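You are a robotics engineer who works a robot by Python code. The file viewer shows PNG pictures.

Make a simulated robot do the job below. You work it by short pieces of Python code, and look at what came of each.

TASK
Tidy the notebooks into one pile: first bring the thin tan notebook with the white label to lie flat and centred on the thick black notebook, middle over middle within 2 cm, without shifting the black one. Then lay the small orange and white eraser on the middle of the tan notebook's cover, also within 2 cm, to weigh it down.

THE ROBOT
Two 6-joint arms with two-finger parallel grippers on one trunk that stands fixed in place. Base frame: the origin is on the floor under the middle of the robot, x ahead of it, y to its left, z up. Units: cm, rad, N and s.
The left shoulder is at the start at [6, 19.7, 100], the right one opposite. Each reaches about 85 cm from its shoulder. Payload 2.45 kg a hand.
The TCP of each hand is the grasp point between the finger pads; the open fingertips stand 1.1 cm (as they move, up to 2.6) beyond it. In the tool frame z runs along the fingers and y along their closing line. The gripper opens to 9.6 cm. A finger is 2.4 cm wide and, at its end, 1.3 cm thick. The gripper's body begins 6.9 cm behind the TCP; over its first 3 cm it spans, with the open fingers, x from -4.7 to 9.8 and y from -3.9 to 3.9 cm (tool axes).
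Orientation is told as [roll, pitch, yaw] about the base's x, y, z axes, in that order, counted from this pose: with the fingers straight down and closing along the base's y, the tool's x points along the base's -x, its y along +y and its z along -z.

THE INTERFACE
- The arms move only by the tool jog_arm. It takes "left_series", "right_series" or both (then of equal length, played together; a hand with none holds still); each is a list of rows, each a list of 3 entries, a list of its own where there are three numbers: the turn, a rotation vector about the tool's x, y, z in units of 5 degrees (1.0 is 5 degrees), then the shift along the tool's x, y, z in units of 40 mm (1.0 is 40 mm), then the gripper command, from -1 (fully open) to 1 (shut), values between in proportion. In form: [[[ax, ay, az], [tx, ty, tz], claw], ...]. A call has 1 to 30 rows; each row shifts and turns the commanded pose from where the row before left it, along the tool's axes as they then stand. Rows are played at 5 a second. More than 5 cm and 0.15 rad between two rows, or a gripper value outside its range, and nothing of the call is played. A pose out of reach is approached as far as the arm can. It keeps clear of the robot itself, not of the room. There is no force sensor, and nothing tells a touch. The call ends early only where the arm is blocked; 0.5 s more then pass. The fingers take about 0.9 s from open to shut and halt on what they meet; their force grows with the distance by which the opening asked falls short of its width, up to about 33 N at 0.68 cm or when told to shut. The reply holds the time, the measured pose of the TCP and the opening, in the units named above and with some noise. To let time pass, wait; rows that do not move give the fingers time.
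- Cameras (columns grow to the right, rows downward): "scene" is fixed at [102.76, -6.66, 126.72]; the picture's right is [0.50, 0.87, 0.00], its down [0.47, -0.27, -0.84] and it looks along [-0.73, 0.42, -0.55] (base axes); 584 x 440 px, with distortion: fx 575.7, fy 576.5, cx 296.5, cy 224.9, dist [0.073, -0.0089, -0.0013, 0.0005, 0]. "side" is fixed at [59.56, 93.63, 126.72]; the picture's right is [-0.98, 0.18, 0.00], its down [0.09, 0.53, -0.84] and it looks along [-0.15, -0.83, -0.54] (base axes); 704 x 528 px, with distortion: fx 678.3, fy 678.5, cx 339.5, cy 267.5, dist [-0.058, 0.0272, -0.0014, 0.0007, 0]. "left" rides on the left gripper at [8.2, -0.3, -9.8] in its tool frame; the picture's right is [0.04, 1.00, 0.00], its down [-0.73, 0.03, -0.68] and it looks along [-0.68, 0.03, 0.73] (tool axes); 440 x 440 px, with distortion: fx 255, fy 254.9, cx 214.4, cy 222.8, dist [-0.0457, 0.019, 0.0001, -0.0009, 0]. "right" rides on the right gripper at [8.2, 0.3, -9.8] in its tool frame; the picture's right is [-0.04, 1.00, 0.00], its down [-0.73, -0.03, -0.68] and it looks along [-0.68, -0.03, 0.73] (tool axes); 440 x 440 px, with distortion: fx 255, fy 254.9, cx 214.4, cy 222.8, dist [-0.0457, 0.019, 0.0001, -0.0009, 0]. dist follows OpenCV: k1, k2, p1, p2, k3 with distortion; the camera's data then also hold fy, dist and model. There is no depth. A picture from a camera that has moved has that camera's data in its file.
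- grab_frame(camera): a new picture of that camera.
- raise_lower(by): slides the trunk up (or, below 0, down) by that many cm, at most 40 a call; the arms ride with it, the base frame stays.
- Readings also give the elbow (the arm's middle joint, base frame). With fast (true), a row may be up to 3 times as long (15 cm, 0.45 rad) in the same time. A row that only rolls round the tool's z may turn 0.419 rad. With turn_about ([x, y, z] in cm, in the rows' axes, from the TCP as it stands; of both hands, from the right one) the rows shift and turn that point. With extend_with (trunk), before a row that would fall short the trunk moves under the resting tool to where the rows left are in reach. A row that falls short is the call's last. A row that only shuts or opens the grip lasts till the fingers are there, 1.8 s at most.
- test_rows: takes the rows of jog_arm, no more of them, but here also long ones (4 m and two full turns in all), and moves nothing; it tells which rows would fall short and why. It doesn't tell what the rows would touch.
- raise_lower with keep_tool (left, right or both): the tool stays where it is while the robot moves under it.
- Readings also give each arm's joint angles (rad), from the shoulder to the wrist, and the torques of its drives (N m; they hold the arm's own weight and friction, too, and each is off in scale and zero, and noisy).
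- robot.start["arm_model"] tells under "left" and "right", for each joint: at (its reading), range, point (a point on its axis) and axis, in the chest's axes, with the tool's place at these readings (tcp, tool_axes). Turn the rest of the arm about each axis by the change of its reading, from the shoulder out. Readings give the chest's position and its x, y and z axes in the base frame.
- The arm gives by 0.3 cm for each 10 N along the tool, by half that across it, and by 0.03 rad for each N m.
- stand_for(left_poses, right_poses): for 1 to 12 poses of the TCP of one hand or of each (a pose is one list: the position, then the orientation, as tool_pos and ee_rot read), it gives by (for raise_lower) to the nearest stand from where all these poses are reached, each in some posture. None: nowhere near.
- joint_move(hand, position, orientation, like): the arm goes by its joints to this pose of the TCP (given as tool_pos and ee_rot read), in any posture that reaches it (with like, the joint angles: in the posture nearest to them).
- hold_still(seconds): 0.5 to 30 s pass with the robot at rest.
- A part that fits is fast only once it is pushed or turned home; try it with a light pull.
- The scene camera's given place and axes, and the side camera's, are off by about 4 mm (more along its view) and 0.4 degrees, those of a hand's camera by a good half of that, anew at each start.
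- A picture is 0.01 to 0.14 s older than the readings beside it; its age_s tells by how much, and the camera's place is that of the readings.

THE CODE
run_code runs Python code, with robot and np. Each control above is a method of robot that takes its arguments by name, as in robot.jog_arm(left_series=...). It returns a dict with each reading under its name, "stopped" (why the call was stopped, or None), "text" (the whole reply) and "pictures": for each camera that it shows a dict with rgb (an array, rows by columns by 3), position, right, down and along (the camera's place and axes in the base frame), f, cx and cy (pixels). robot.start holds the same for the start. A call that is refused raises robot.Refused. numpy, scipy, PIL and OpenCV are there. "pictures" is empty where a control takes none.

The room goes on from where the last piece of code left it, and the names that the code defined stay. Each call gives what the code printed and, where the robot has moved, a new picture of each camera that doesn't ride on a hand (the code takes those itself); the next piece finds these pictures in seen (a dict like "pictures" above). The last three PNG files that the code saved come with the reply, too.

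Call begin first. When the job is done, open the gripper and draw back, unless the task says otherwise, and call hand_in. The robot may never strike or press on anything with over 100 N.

Request:
begin()

```text
The code runs in /workdir/runs/start0.
t: 0.0
left_tool_pos: [34.63, 50.99, 95.55]
left_ee_rot: [0.001, -0.001, 0.002]
left_finger_gap: 9.59
left_joint angles: [0.682, 0.152, 0.0, 1.719, -0.311, 1.063, -0.559]
left_joint torques: [-3.23, -13.12, 0.32, -5.65, -0.01, -0.09, 0.07]
left_elbow: [12.57, 36.03, 128.55]
right_tool_pos: [54.29, 0.78, 97.94]
right_ee_rot: [0.001, 0.001, 0.0]
right_finger_gap: 9.61
right_joint angles: [-0.497, 0.836, 0.0, 1.133, -0.314, 1.354, 0.592]
right_joint torques: [-2.76, -17.88, -0.48, -9.39, -0.22, 0.09, 0.1]
right_elbow: [29.72, -14.19, 122.87]
trunk travel left (down, up): [-47.5, 11.5]
chest position: [0.07, 0.07, 99.88]
chest axes: [[1.0, 0.0004, -0.0006], [-0.0004, 1.0, 0.0], [0.0006, 0.0, 1.0]]
at 0 s; pictures: scene, side
```

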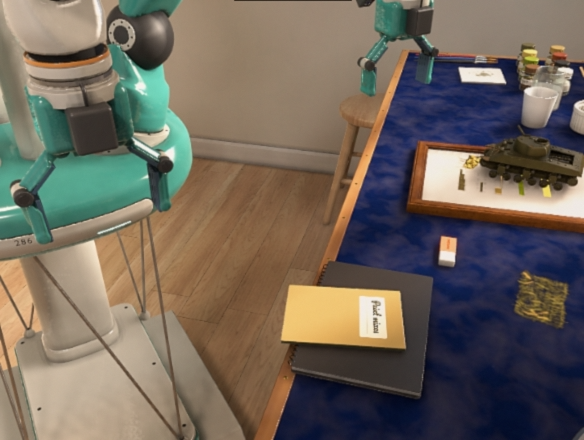

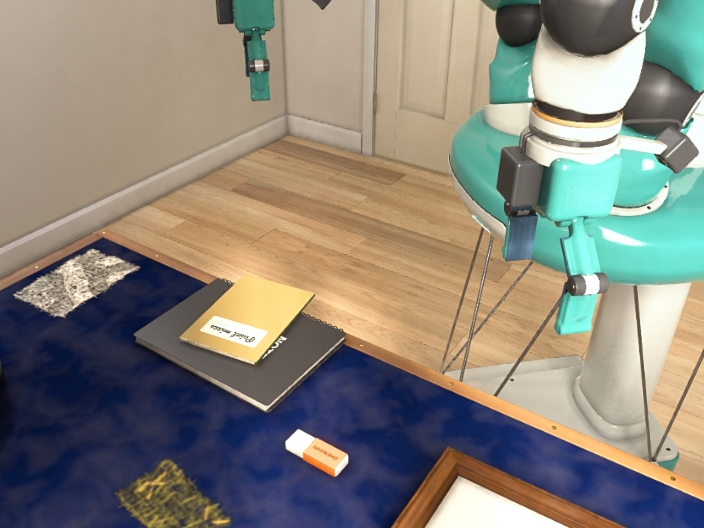

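```python
import cv2
from PIL import Image
print(robot.start.keys())
for k,v in robot.start['pictures'].items():
    print(k,{a:(b if a!='rgb' else b.shape) for a,b in v.items()})
print(robot.start['arm_model'])
print(robot.start['text'])
P0=robot.start['pictures']
def crop(p,box,s,name):
    im=Image.fromarray(p['rgb']).crop(box)
    im=im.resize((im.width*s,im.height*s),Image.BICUBIC); im.save(name)
crop(P0['scene'],(260,220,480,420),5,'a.png')
crop(P0['side'],(120,260,370,490),4,'b.png')
r=robot.grab_frame(camera='right'); print(r['text']); Image.fromarray(r['pictures']['right']['rgb']).resize((880,880),Image.BICUBIC).save('c.png')
```

```text
dict_keys(['stopped', 'text', 't', 'left_tool_pos', 'left_ee_rot', 'left_finger_gap', 'left_joint angles', 'left_joint torques', 'left_elbow', 'right_tool_pos', 'right_ee_rot', 'right_finger_gap', 'right_joint angles', 'right_joint torques', 'right_elbow', 'trunk travel left (down, up)', 'chest position', 'chest axes', 'pictures', 'arm_model'])
scene {'position': array([102.76,  -6.66, 126.72]), 'right': array([0.4981, 0.8671, 0.    ]), 'down': array([ 0.4741, -0.2723, -0.8373]), 'along': array([-0.7261,  0.417 , -0.5467]), 'f': 575.7, 'cx': 296.5, 'cy': 224.9, 'fy': 576.5, 'dist': array([ 0.073 , -0.0089, -0.0013,  0.0005,  0.    ]), 'model': 'radial', 'age_s': 0.028, 'rgb': (440, 584, 3)}
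right {'position': array([ 45.92,   1.09, 107.75]), 'right': array([ 0.0412,  0.9991, -0.0012]), 'down': array([ 0.7338, -0.0295,  0.6787]), 'along': array([ 0.6781, -0.0288, -0.7344]), 'f': 255.0, 'cx': 214.4, 'cy': 222.8, 'fy': 254.9, 'dist': array([-0.0457,  0.019 ,  0.0001, -0.0009,  0.    ]), 'model': 'radial', 'age_s': 0.024, 'rgb': (440, 440, 3)}
left {'position': array([ 26.48,  50.64, 105.39]), 'right': array([-0.0407,  0.9992,  0.002 ]), 'down': array([0.7347, 0.0286, 0.6777]), 'along': array([ 0.6771,  0.0291, -0.7353]), 'f': 255.0, 'cx': 214.4, 'cy': 222.8, 'fy': 254.9, 'dist': array([-0.0457,  0.019 ,  0.0001, -0.0009,  0.    ]), 'model': 'radial', 'age_s': 0.024, 'rgb': (440, 440, 3)}
side {'position': array([ 59.56,  93.63, 126.72]), 'right': array([-0.9846,  0.1751,  0.    ]), 'down': array([ 0.0943,  0.5303, -0.8426]), 'along': array([-0.1475, -0.8296, -0.5386]), 'f': 678.3, 'cx': 339.5, 'cy': 267.5, 'fy': 678.5, 'dist': array([-0.058 ,  0.0272, -0.0014,  0.0007,  0.    ]), 'model': 'radial', 'age_s': 0.045, 'rgb': (528, 704, 3)}
{'left': {'at': [0.6819, 0.15272, 0.0, 1.71985, -0.31015, 1.06325, -0.55763], 'range': [[-2.25147, 2.25147], [-1.46608, 2.05949], [0.0, 0.0], [0.03491, 2.56563], [-2.86234, 2.86234], [-2.00713, 2.00713], [-3.00197, 3.00197]], 'point': [[5.95, 14.29, -14.7], [5.94, 19.71, 0.15], [7.12, 24.02, 9.15], [12.6, 35.97, 28.88], [20.19, 41.98, 27.41], [34.57, 50.97, 18.0], [34.58, 50.97, 11.0]], 'axis': [[-0.0005, 0.3429, 0.9394], [-0.6301, 0.7294, -0.2666], [0.0, 0.0, 0.0], [-0.6301, 0.7294, -0.2666], [-0.7417, -0.4634, 0.485], [-0.5297, 0.8482, 0.0004], [-0.0008, -0.0009, 1.0]], 'slides': [False, False, False, False, False, False, False], 'tcp': [34.59, 50.99, -4.16], 'tool_axes': [[-1.0, -0.0006, -0.0008], [-0.0006, 1.0, 0.0009], [0.0008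, 0.0009, -1.0]]}, 'right': {'at': [-0.49672, 0.83654, 0.0, 1.13324, -0.31364, 1.35472, 0.59236], 'range': [[-2.25147, 2.25147], [-1.46608, 2.05949], [0.0, 0.0], [0.03491, 2.56563], [-2.86234, 2.86234], [-2.00713, 2.00713], [-3.00197, 3.00197]], 'point': [[5.95, -14.3, -14.7], [5.94, -19.72, 0.15], [12.49, -18.69, 7.7], [29.87, -14.32, 23.21], [38.47, -9.85, 24.56], [54.19, 0.74, 20.41], [54.19, 0.74, 13.41]], 'axis': [[0.0005, 0.3429, -0.9394], [-0.4768, 0.8258, 0.3012], [0.0, 0.0, 0.0], [-0.4768, 0.8258, 0.3012], [0.8102, 0.5458, -0.2138], [-0.5587, 0.8293, -0.0002], [0.0005, 0.0001, -1.0]], 'slides': [False, False, False, False, False, False, False], 'tcp': [54.2, 0.74, -1.75], 'tool_axes': [[-1.0, -0.0005, -0.0005], [-0.0005, 1.0, 0.0001], [0.0005, 0.0001, -1.0]]}}
t: 0.0
left_tool_pos: [34.63, 50.99, 95.55]
left_ee_rot: [0.001, -0.001, 0.002]
left_finger_gap: 9.59
left_joint angles: [0.682, 0.152, 0.0, 1.719, -0.311, 1.063, -0.559]
left_joint torques: [-3.23, -13.12, 0.32, -5.65, -0.01, -0.09, 0.07]
left_elbow: [12.57, 36.03, 128.55]
right_tool_pos: [54.29, 0.78, 97.94]
right_ee_rot: [0.001, 0.001, 0.0]
right_finger_gap: 9.61
right_joint angles: [-0.497, 0.836, 0.0, 1.133, -0.314, 1.354, 0.592]
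right_joint torques: [-2.76, -17.88, -0.48, -9.39, -0.22, 0.09, 0.1]
right_elbow: [29.72, -14.19, 122.87]
trunk travel left (down, up): [-47.5, 11.5]
chest position: [0.07, 0.07, 99.88]
chest axes: [[1.0, 0.0004, -0.0006], [-0.0004, 1.0, 0.0], [0.0006, 0.0, 1.0]]
taken
at 0 s; pictures: a.png, b.png, c.png
```

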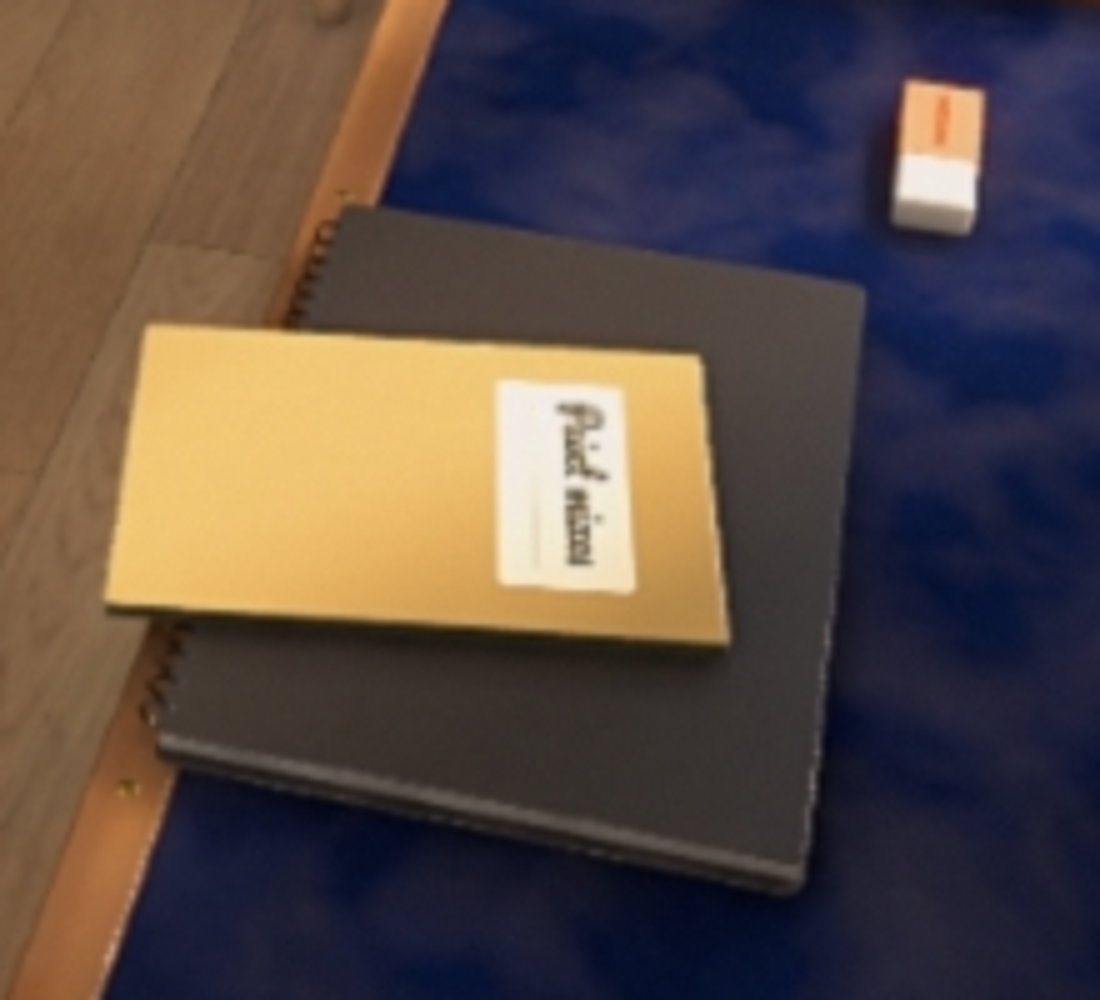

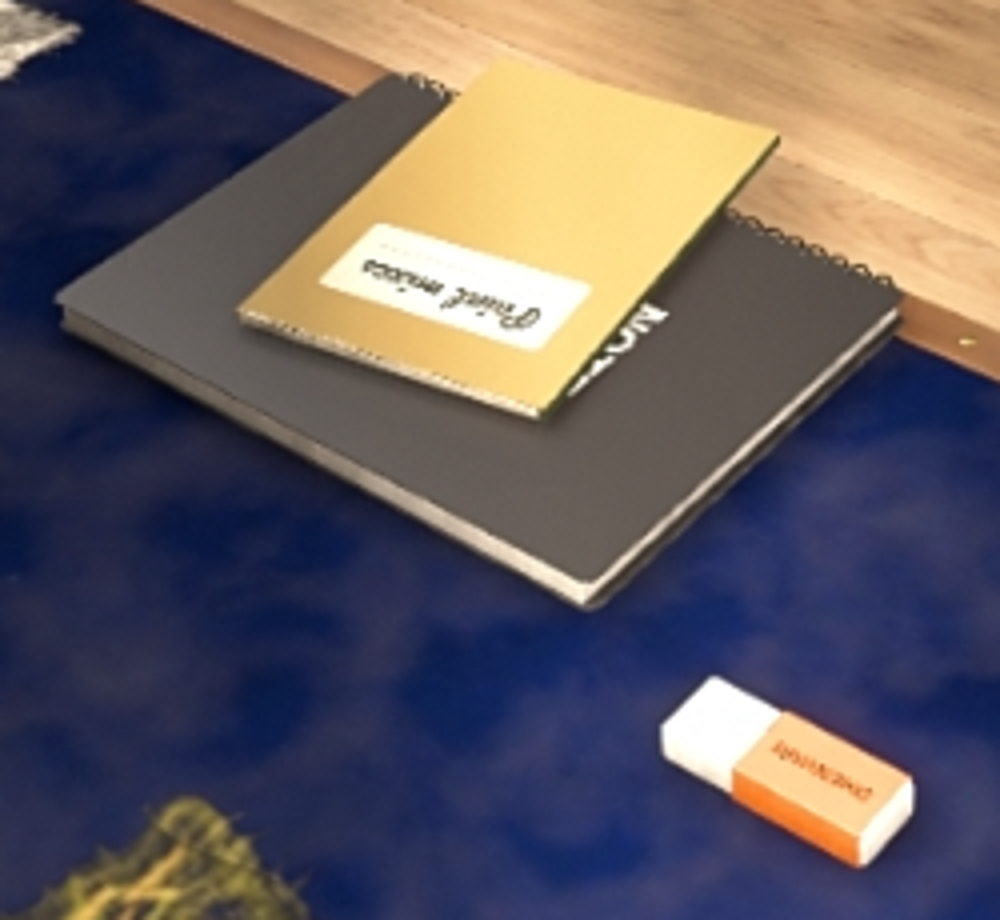

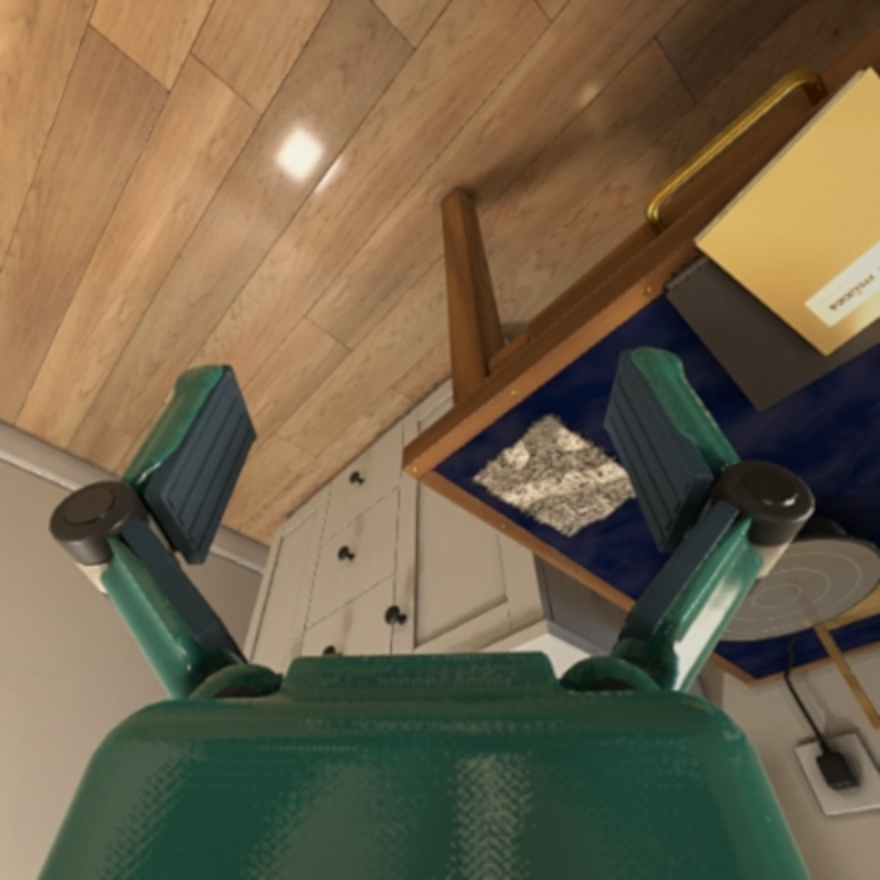

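```python
from scipy.spatial.transform import Rotation as Rot
def K(p): return np.array([[p['f'],0,p['cx']],[0,p.get('fy',p['f']),p['cy']],[0,0,1]])
def ray(p,uv):
    n=cv2.undistortPoints(np.array([[uv]],float),K(p),np.array(p['dist'],float))[0,0]
    d=n[0]*p['right']+n[1]*p['down']+p['along']; return np.array(p['position'],float),d/np.linalg.norm(d)
def onz(p,uv,z):
    o,d=ray(p,uv); return o+d*(z-o[2])/d[2]
def tri(obs):
    A=np.zeros((3,3));b=np.zeros(3);rs=[]
    for p,uv in obs:
        o,d=ray(p,uv);M=np.eye(3)-np.outer(d,d);A+=M;b+=M@o;rs.append((o,M))
    x=np.linalg.solve(A,b);return x,[round(float(np.linalg.norm(M@(x-o))),2) for o,M in rs]
def proj(p,X):
    X=np.atleast_2d(X)-p['position'];c=np.stack([X@p['right'],X@p['down'],X@p['along']],1)
    return cv2.projectPoints(c,np.zeros(3),np.zeros(3),K(p),np.array(p['dist'],float))[0][:,0]
def uc(box,s,xy): return (box[0]+(xy[0]+.5)/s-.5,box[1]+(xy[1]+.5)/s-.5)
A=lambda *xy:(P0['scene'],uc((260,220),5,xy))
B=lambda *xy:(P0['side'],uc((120,260),4,xy))
C=lambda *xy:(P0['right'],uc((0,0),2,xy))
np.set_printoptions(precision=2,suppress=True)
pts={'tan near-left':[A(147,324),B(780,135),C(870,68)],
'tan near-right':[A(106,602),B(500,56),C(696,243)],
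'tan far-right':[A(730,641),B(238,311),C(826,354)],
'tan far-left':[A(701,355),B(540,411)],
'blk near-left':[A(345,205),B(903,290)],
'blk near-right':[A(160,735),B(390,73),C(668,292)],
'blk far-right':[A(806,865),B(55,297),C(759,410)],
'blk far-left':[A(866,289),B(590,583)],
'er1':[A(905,80),B(913,778)],'er2':[A(986,89),B(862,838)],'er3':[A(975,205),B(660,725)],'er4':[A(893,198),B(714,676)],
}
for k,v in pts.items(): print(k,*tri(v), tri(v[:2])[0])
```

```text
tan near-left [49.83 22.68 77.29] [0.31, 0.4, 0.18] [49.96 22.74 77.4 ]
tan near-right [58.36 16.73 77.3 ] [0.22, 0.41, 0.29] [58.57 16.76 77.48]
tan far-right [66.74 28.91 77.12] [0.32, 0.44, 0.33] [66.89 28.99 77.37]
tan far-left [58.43 34.92 77.4 ] [0.39, 0.39] [58.43 34.92 77.4 ]
blk near-left [47.45 30.67 76.86] [0.3, 0.3] [47.45 30.67 76.86]
blk near-right [61.99 16.18 76.56] [0.16, 0.48, 0.39] [62.27 16.14 76.8 ]
blk far-right [72.32 26.55 76.49] [0.28, 0.41, 0.32] [72.44 26.62 76.74]
blk far-left [57.69 41.27 76.69] [0.32, 0.32] [57.69 41.27 76.69]
er1 [50.52 49.16 76.68] [0.43, 0.43] [50.52 49.16 76.68]
er2 [52.1  50.88 76.76] [0.37, 0.37] [52.1  50.88 76.76]
er3 [56.38 46.52 76.75] [0.38, 0.38] [56.38 46.52 76.75]
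er4 [54.82 44.9  76.56] [0.41, 0.41] [54.82 44.9  76.56]
at 0 s; pictures: none, as the robot has not moved
```

```python
Image.fromarray(P0['left']['rgb']).resize((880,880),Image.BICUBIC).save('a.png')
crop(P0['side'],(480,180,640,350),6,'b.png')
crop(P0['scene'],(0,90,200,260),5,'c.png')
R0=np.diag([-1.,1,-1])
def RofE(e): return Rot.from_euler('xyz',e).as_matrix()@R0
last=robot.start
def pose(h,r=None):
    r=r or last
    return np.array(r[h+'_tool_pos'],float),RofE(r[h+'_ee_rot'])
def rows_to(p0,Ra,p1,Rb,g,step=2.5,astep=0.1):
    rv=Rot.from_matrix(Ra.T@Rb).as_rotvec()
    n=max(1,int(np.ceil(max(np.linalg.norm(p1-p0)/step,np.linalg.norm(rv)/astep))))
    rows=[];Rc=Ra.copy()
    for i in range(n):
        rows.append([(rv/n/np.radians(5)).tolist(),(Rc.T@(p1-p0)/n/4).tolist(),float(g)])
        Rc=Rc@Rot.from_rotvec(rv/n).as_matrix()
    return rows
p,R=pose('right')
rows=rows_to(p,R,np.array([58,26,95.]),RofE([0,0,np.radians(55.5)]),-1)
print(len(rows),robot.test_rows(right_series=rows)['text'])
for uv in [(584,435),(575,439)]: print(onz(P0['scene'],uv,76))
for uv in [(780,595),(820,625),(875,720)]: print(onz(*C(*uv),77))
```

```text
11 right hand would fall short: row 4, 5, 6, 7, 8, 9, 10, 11 (row 4: the arm would meet the robot's body; short by 1.0 cm and 0.035 rad; no clear posture reaches the last pose from here; with extend_with the robot looks for a place from which the rows are in reach)
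[83.87 37.91 76.  ]
[83.75 36.72 76.  ]
[99.37 39.48 77.  ]
[106.93  47.81  77.  ]
[141.66  74.1   77.  ]
at 0 s; pictures: scene, side, a.png, b.png, c.png
```

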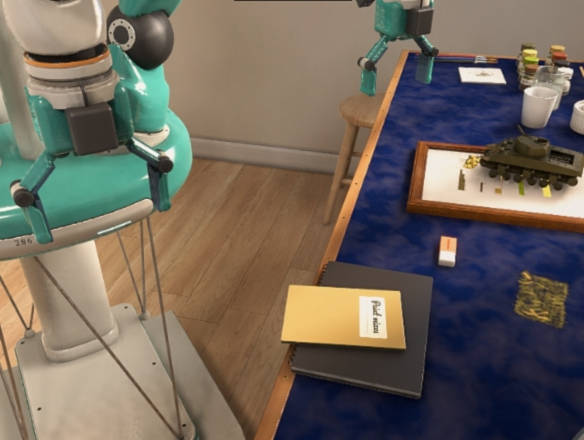

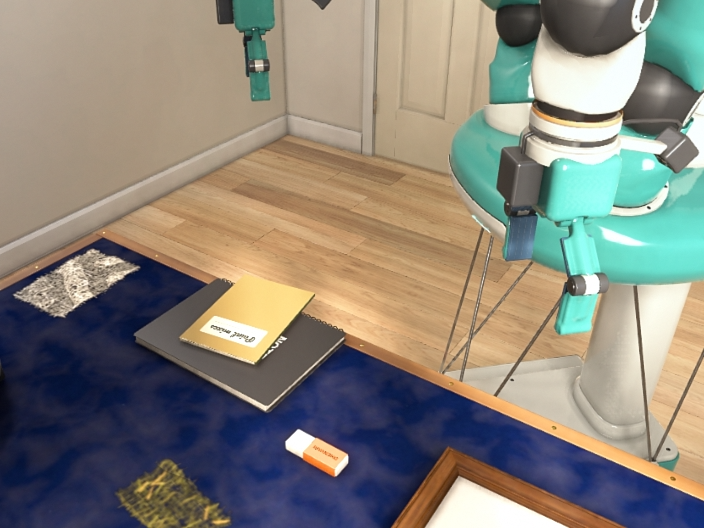

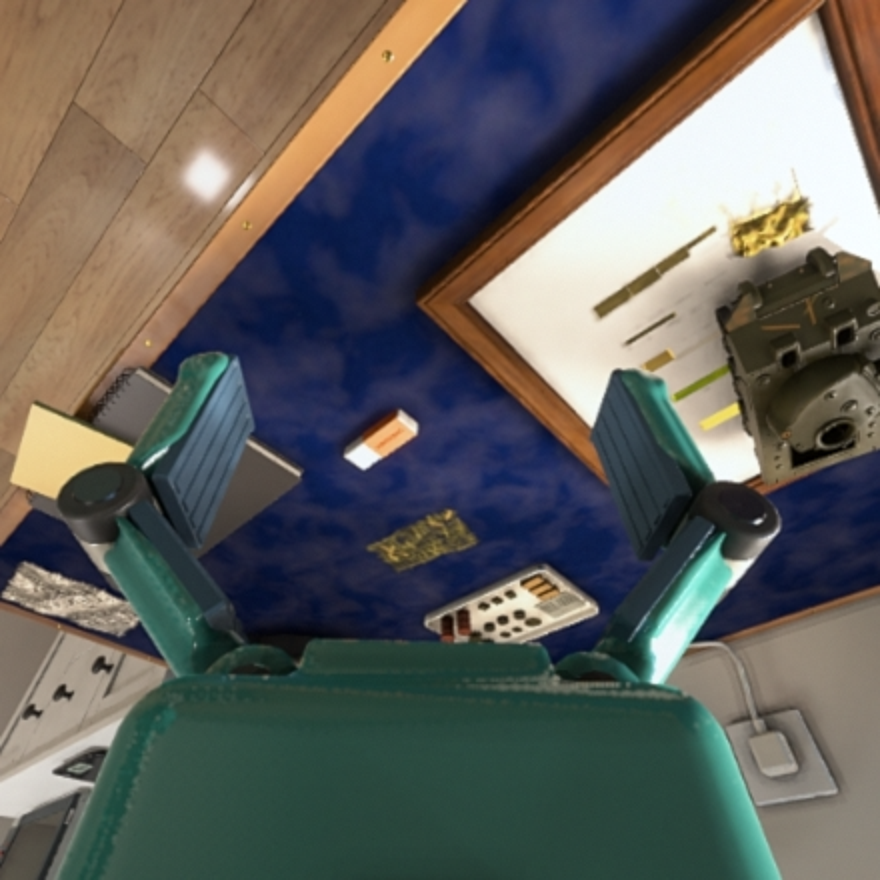

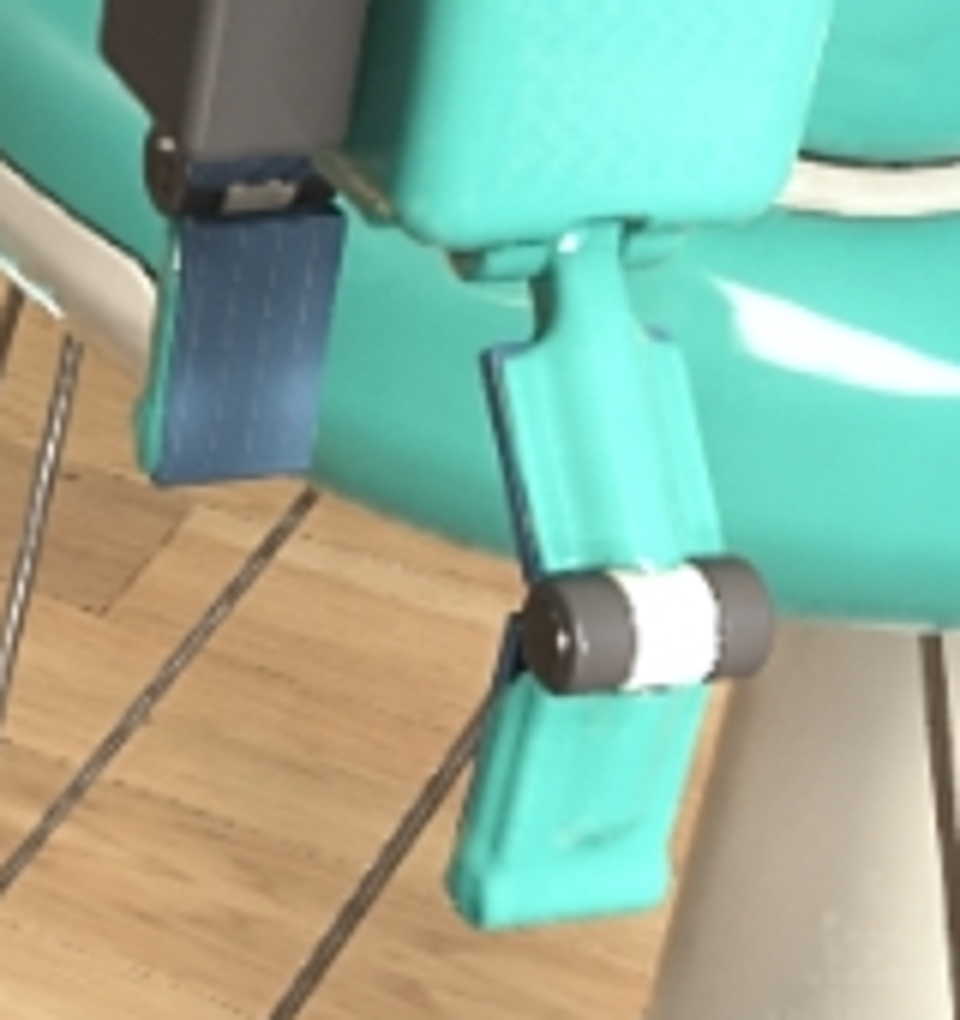

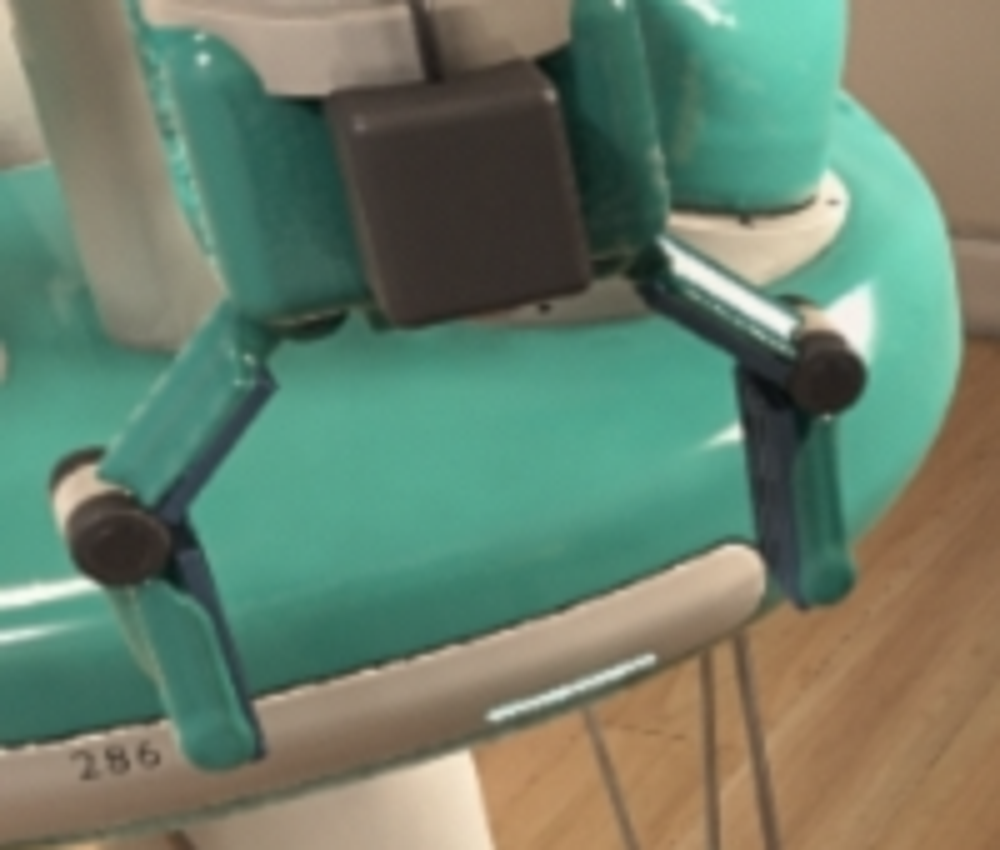

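```python
p,R=pose('right')
rows=rows_to(p,R,np.array([48,-14,98.]),RofE([0,0,0]),-1)
print(len(rows),robot.test_rows(right_series=rows)['text'])
p,R=pose('left')
Y=np.radians(55.5)
rows=rows_to(p,R,np.array([56,25,95.]),RofE([0,0,Y]),-1)
rows+=rows_to(np.array([56,25,95.]),RofE([0,0,Y]),np.array([53,18,79.]),RofE([0,0,Y]),-1)
print(len(rows),robot.test_rows(left_series=rows)['text'])
print(robot.stand_for(left_poses=[[53,18,79,0,0,Y],[56,25,95,0,0,Y],[53.4,48,78,0,0,-0.8],[60,28.7,79,0,0,-0.8]])['text'])
```

```text
7 every row is in reach
22 every row is in reach
by: 0.0
at 0 s; pictures: scene, side
```

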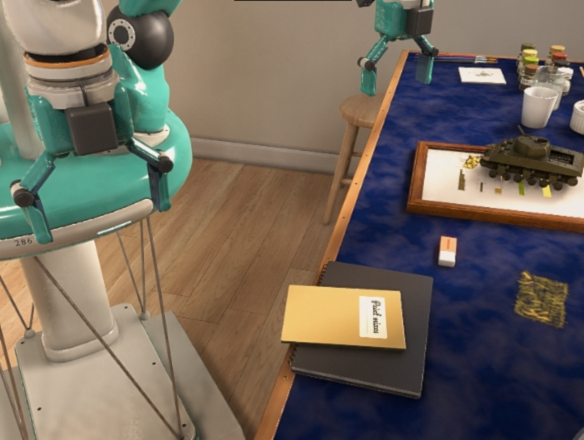

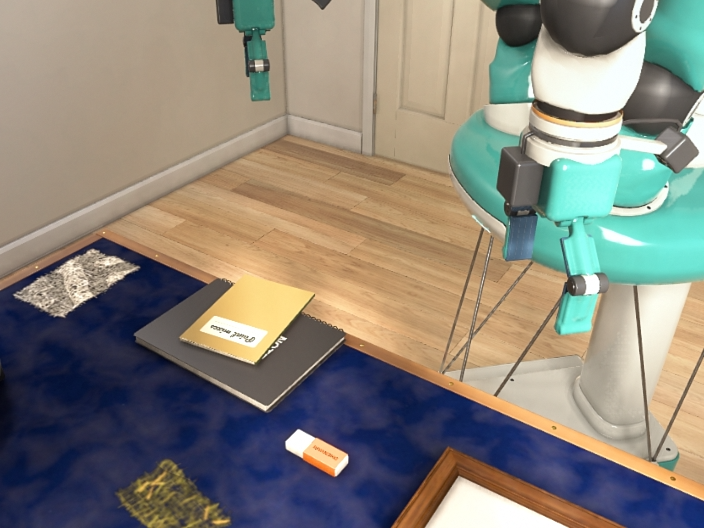

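```python
G={'left':-1,'right':-1}
def go(h,pos,e,g=None,step=2.5,astep=0.1,show=True):
    global last
    if g is not None: G[h]=g
    p,R=pose(h)
    rows=rows_to(p,R,np.array(pos,float),RofE(e),G[h],step,astep)
    for i in range(0,len(rows),30):
        last=robot.jog_arm(**{h+'_series':rows[i:i+30]})
        if last['stopped']: print('STOPPED',last['stopped']);break
    if show: print(h,last['t'],last[h+'_tool_pos'],last[h+'_ee_rot'],last[h+'_finger_gap'])
    return last
def snap(cam,name=None,s=2):
    p=robot.grab_frame(camera=cam)['pictures'][cam]
    if name: Image.fromarray(p['rgb']).resize((p['rgb'].shape[1]*s,p['rgb'].shape[0]*s),Image.BICUBIC).save(name)
    return p
go('right',[46,-20,98],[0,0,0])
go('left',[54,20,95],[0,0,Y])
print(last['text'])
L1=snap('left','a.png')
```

```text
right 3.0 [45.71, -19.83, 98.08] [0.001, 0.003, 0.002] 9.61
left 7.2 [54.06, 19.98, 95.16] [0.002, 0.004, 0.97] 9.59
t: 7.2
left_tool_pos: [54.06, 19.98, 95.16]
left_ee_rot: [0.002, 0.004, 0.97]
left_finger_gap: 9.59
left_joint angles: [-0.119, 0.579, 0.0, 1.454, -0.375, 1.18, 1.244]
left_joint torques: [-6.34, -14.91, 0.14, -5.89, 0.07, -0.01, 0.02]
left_elbow: [27.14, 26.33, 125.21]
right_tool_pos: [45.74, -19.83, 98.05]
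right_ee_rot: [0.001, 0.003, 0.0]
right_finger_gap: 9.61
right_joint angles: [-0.171, 0.319, 0.0, 1.784, -0.382, 1.131, 0.351]
right_joint torques: [-1.81, -11.64, -0.16, -8.88, -0.17, 0.07, 0.11]
right_elbow: [19.62, -27.84, 129.76]
left joints allow a turn about the tool's z of: [4.189, -1.745]
trunk travel left (down, up): [-47.5, 11.5]
chest position: [0.08, 0.07, 99.88]
chest axes: [[1.0, 0.0002, -0.0007], [-0.0002, 1.0, 0.0], [0.0007, 0.0, 1.0]]
at 7 s; pictures: scene, side, a.png
```

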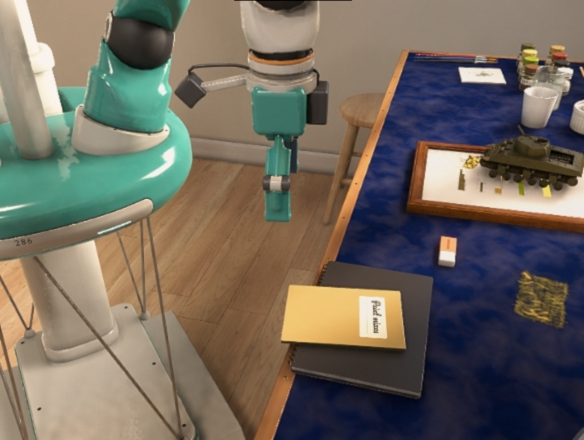

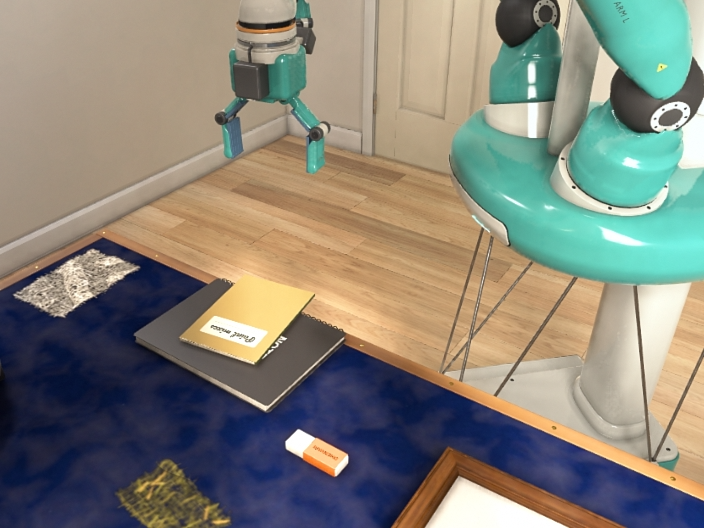

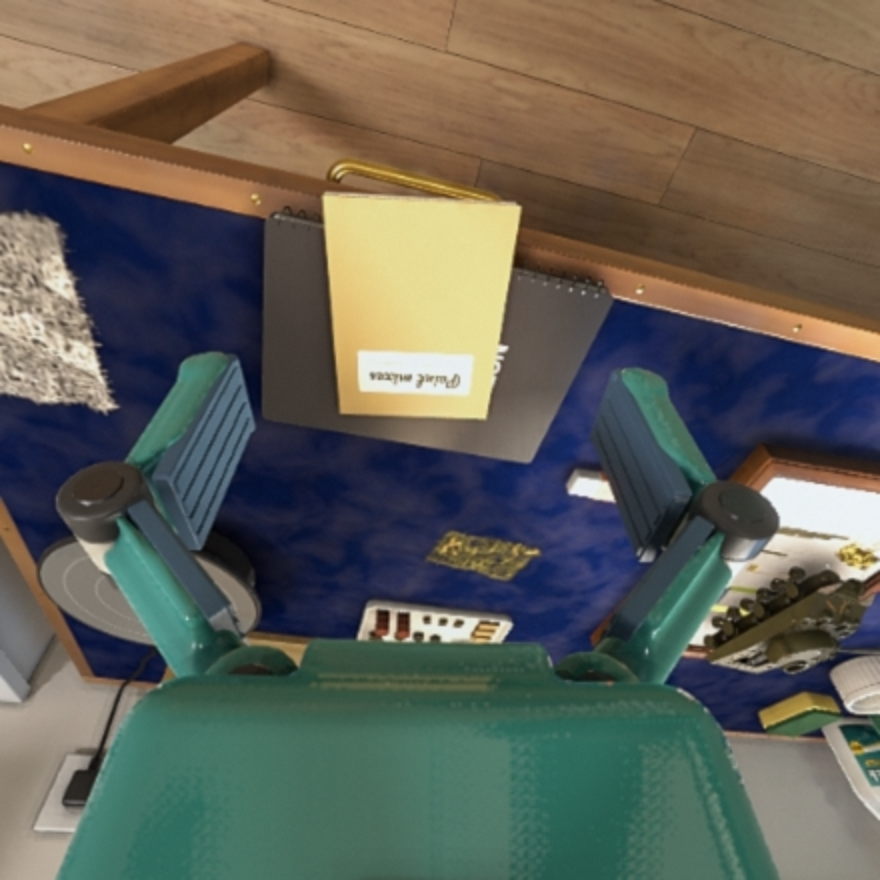

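```python
go('left',[58,25.8,84],[0,0,Y]); L2=snap('left','a.png')
go('left',[54,20,83],[0,0,Y]); L3=snap('left','b.png')
go('left',[48.5,12,83],[0,0,Y]); 
go('left',[48.5,12,79],[0,0,Y]); L4=snap('left','c.png')
```

```text
left 8.9 [58.04, 25.87, 84.13] [-0.004, -0.001, 0.97] 9.59
left 9.8 [53.77, 19.93, 83.21] [-0.003, -0.006, 0.968] 9.59
left 11.0 [48.49, 11.91, 82.7] [0.007, -0.001, 0.967] 9.59
left 11.8 [48.64, 12.24, 79.03] [0.003, 0.005, 0.969] 9.59
at 12 s; pictures: scene, side, a.png, b.png, c.png
```

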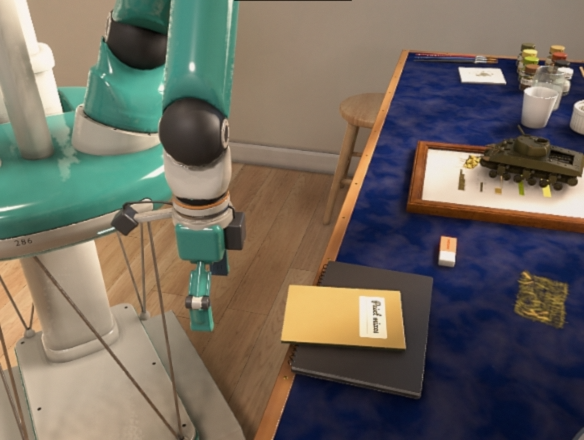

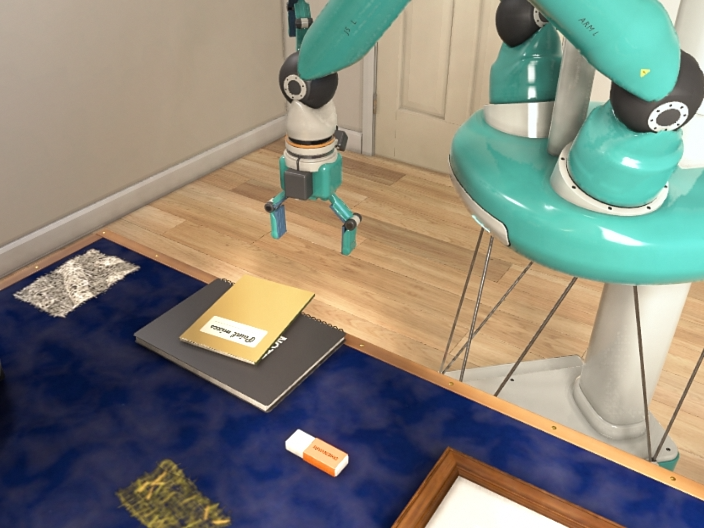

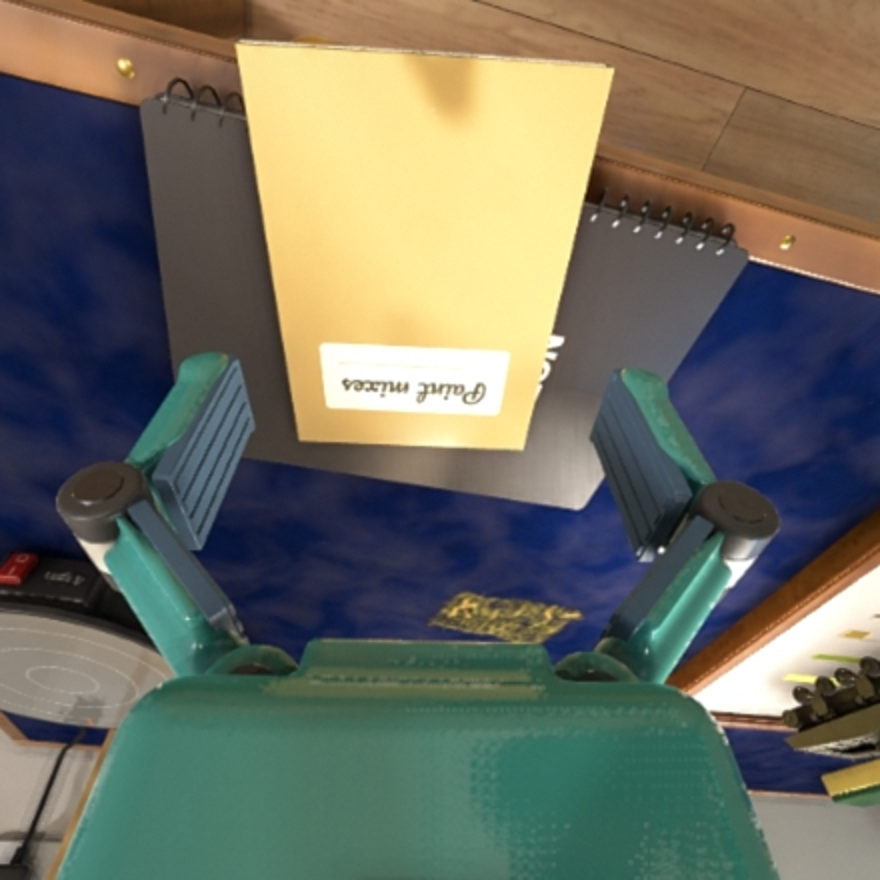

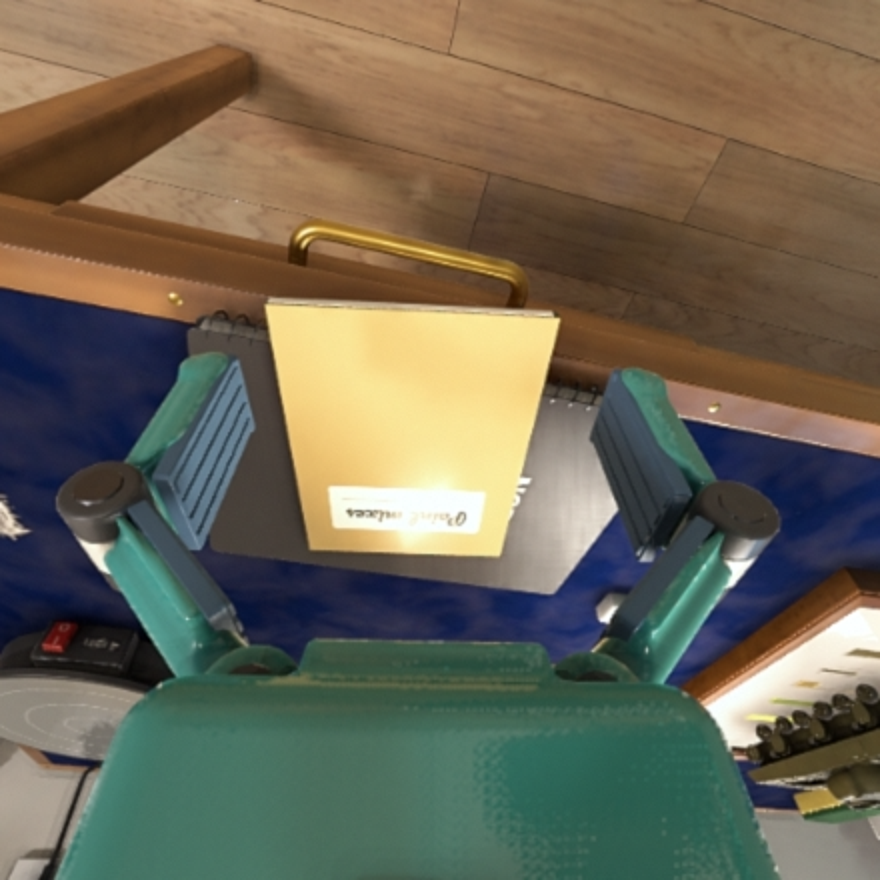

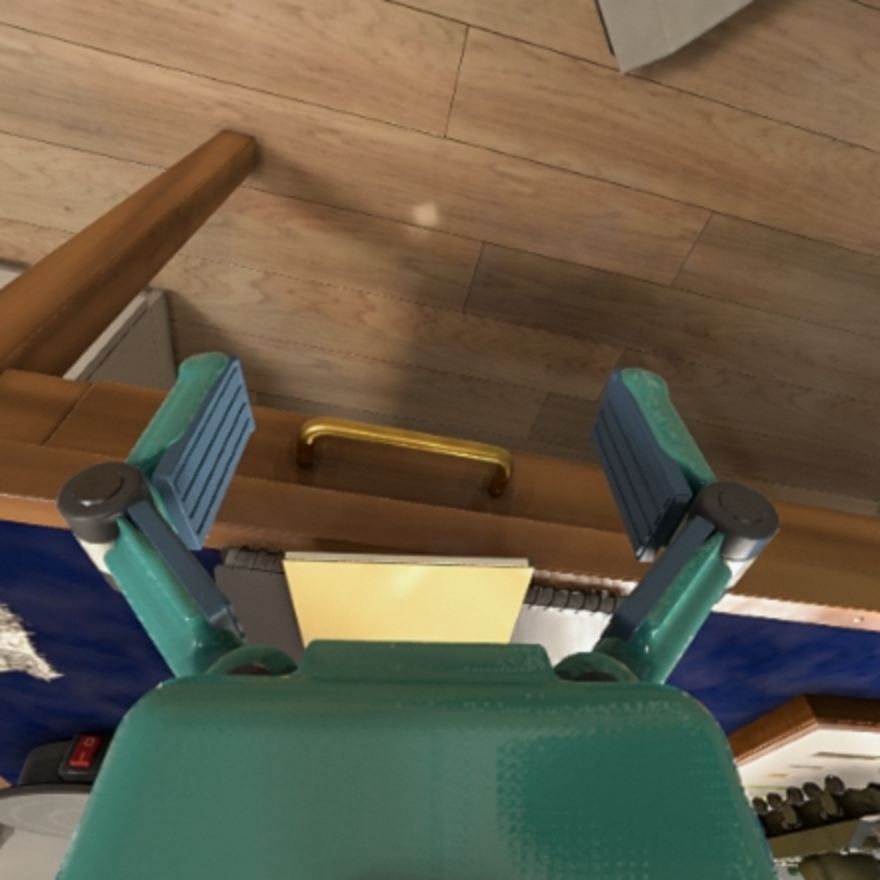

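```python
H=lambda p,*xy:(p,uc((0,0),2,xy))
pts2={'tan NR':[H(L1,323,196),H(L2,235,44),H(L3,265,305),H(L4,283,560)],
'tan NL':[H(L1,521,206),H(L2,614,69),H(L3,560,318),H(L4,533,567)],
'tan FR':[H(L1,340,414),H(L2,299,441),H(L3,309,549)],
'tan FL':[H(L1,487,419),H(L2,525,450),H(L3,501,556)],
'blk NR':[H(L1,266,217),H(L2,138,100),H(L3,186,328),H(L4,215,565)],
'blk NL':[H(L1,614,296),H(L2,751,253)],
'blk FL':[H(L1,531,463),H(L2,583,511),H(L3,554,595)],
'blk FR':[H(L1,262,420),H(L3,210,552)],
'screw1':[H(L1,256,200),H(L2,125,68),H(L3,175,298)],
'screw2':[H(L1,640,289),H(L2,787,242),H(L3,714,408)],
}
for k,v in pts2.items(): print(k,*tri(v))
def wait(s=0.6):
    global last
    last=robot.hold_still(seconds=s); return last
G['left']=0.0
last=robot.jog_arm(left_series=[[[0,0,0],[0,0,0],0.0]]*4); wait()
print(last['left_tool_pos'],last['left_ee_rot'],last['left_finger_gap'])
L5=snap('left','a.png');S5=snap('scene');D5=snap('side')
crop(S5,(160,250,320,390),6,'b.png');crop(D5,(240,180,380,320),6,'c.png')
```

```text
tan NR [58.76 17.02 76.49] [0.06, 0.06, 0.15, 0.08]
tan NL [50.16 23.07 76.49] [0.07, 0.09, 0.12, 0.13]
tan FR [67.16 28.99 76.64] [0.03, 0.07, 0.09]
tan FL [58.46 34.84 76.86] [0.03, 0.04, 0.07]
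blk NR [62.39 16.29 75.83] [0.1, 0.01, 0.13, 0.05]
blk NL [47.52 31.05 76.03] [0.03, 0.03]
blk FL [57.84 41.13 76.32] [0.08, 0.03, 0.1]
blk FR [72.53 26.53 76.36] [0.04, 0.04]
screw1 [62.47 15.4  74.98] [0.01, 0.05, 0.04]
screw2 [45.98 31.97 75.14] [0.09, 0.01, 0.09]
[48.61, 12.2, 79.03] [0.002, 0.004, 0.967] 4.75
at 14 s; pictures: scene, side, a.png, b.png, c.png
```

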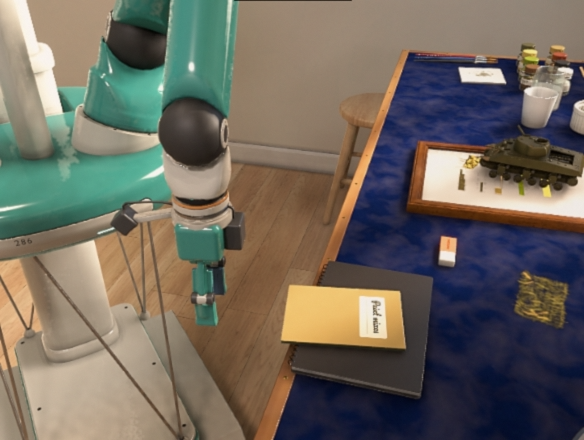

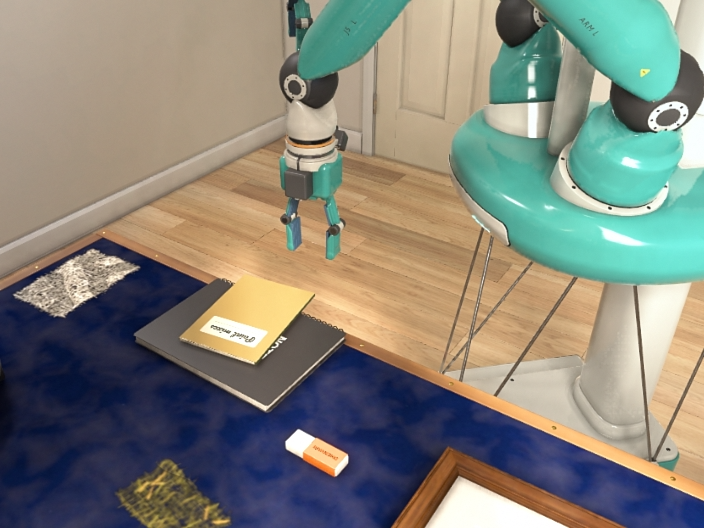

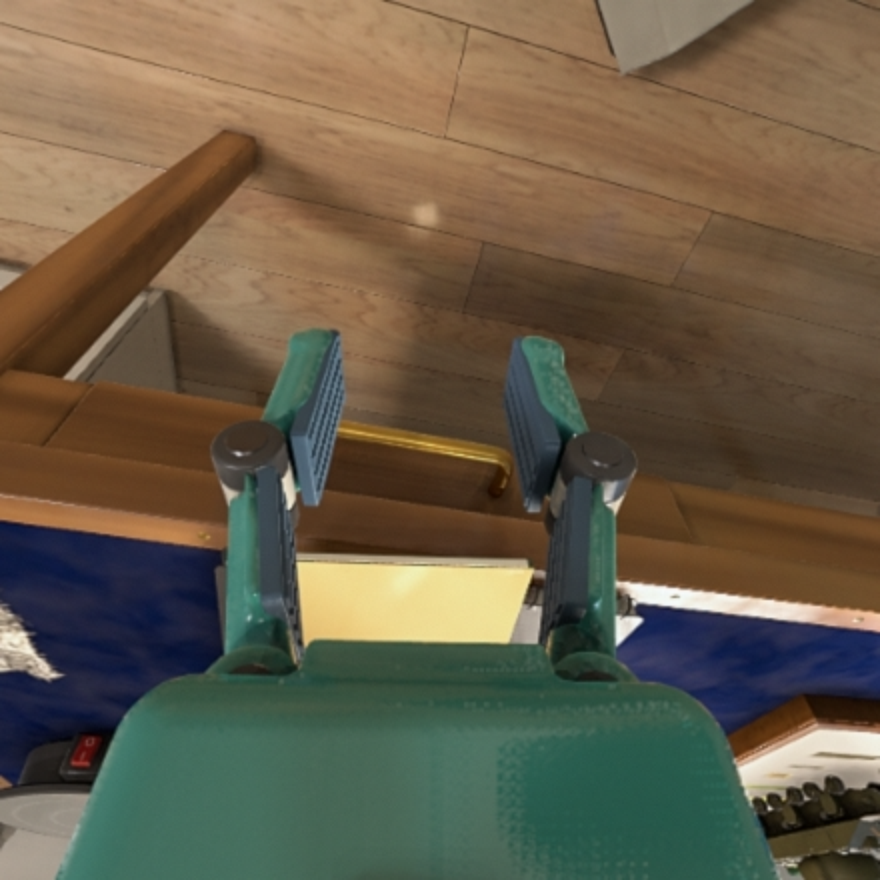

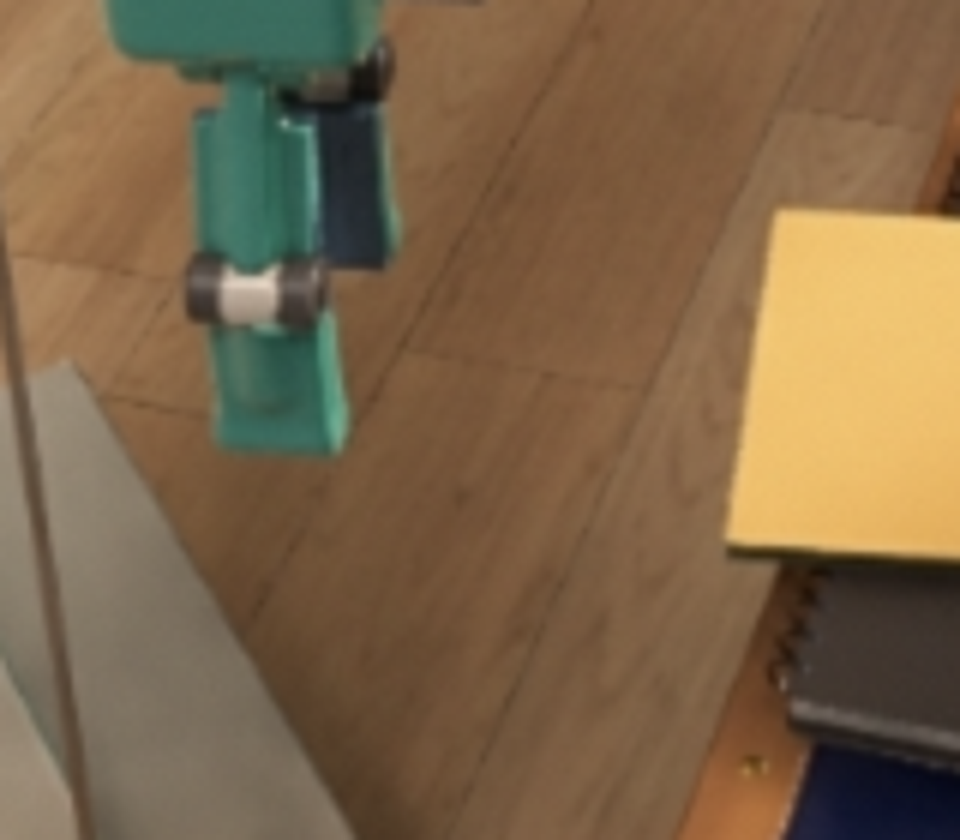

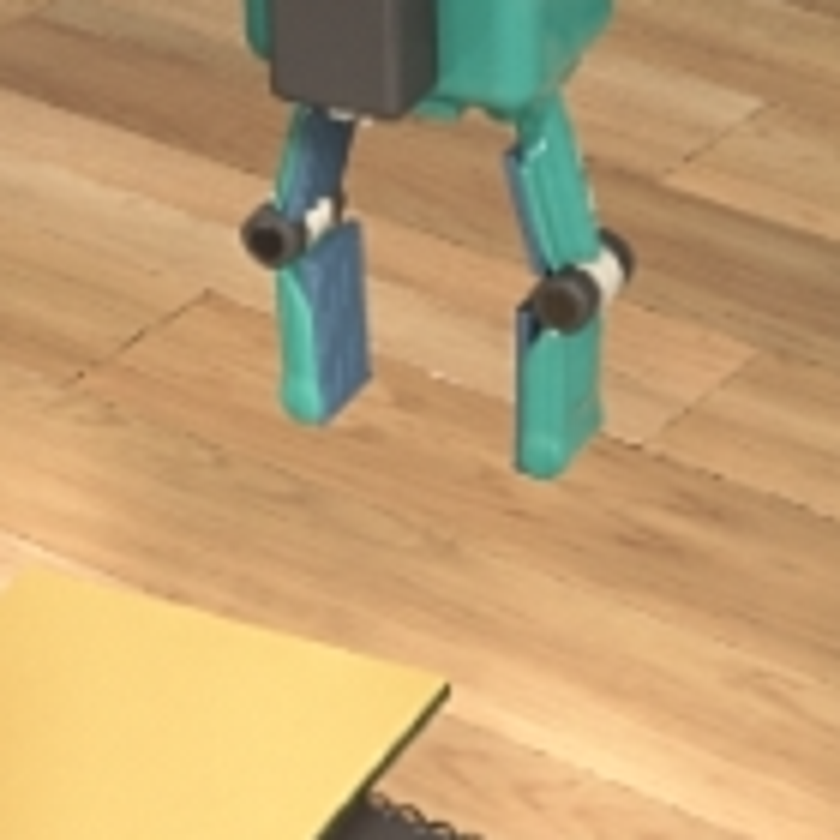

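```python
p,R=pose('left')
x,res=tri([(S5,uc((160,250),6,(385,268))),(D5,uc((240,180),6,(517,468)))])
print(x,res,'tool',R.T@(x-p))
x,res=tri([(S5,uc((160,250),6,(385,268))),H(L5,503,390)])
print(x,res,'tool',R.T@(x-p))
def onplane(pic,uv,p0,n):
    o,d=ray(pic,uv);return o+d*((p0-o)@n)/(d@n)
for name,uv,sg in [('R rear',(338,331),-1),('R front',(345,385),-1),('L rear',(517,339),1),('L front',(503,388),1),('R rear top',(291,434),-1),('R front top',(316,505),-1)]:
    x=onplane(*H(L5,*uv),p+R[:,1]*sg*4.75/2,R[:,1]);print(name,R.T@(x-p))
for name,uv,sg in [('R front',(325,423),-1),('R rear',(371,376),-1),('L front',(517,468),1)]:
    x=onplane(D5,uc((240,180),6,uv),p-R[:,0]*(1.15 if 'front' in name else -1.15),R[:,0]);print(name,R.T@(x-p))
crop(L5,(130,150,310,300),6,'a.png')
crop(L4,(100,255,320,325),6,'b.png')
```

```text
[47.24 14.33 77.3 ] [0.25, 0.25] tool [-0.98  2.34  1.73]
[46.96 14.   77.11] [0.39, 0.39] tool [-0.55  2.38  1.92]
R rear [ 1.65 -2.38  1.7 ]
R front [-0.28 -2.37  2.05]
L rear [1.1  2.37 2.56]
L front [-1.12  2.37  3.33]
R rear top [ 2.73 -2.37 -3.47]
R front top [ 0.09 -2.37 -2.73]
R front [-1.15 -2.78  1.92]
R rear [ 1.15 -2.74  1.87]
L front [-1.15  2.24  1.89]
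at 14 s; pictures: a.png, b.png
```

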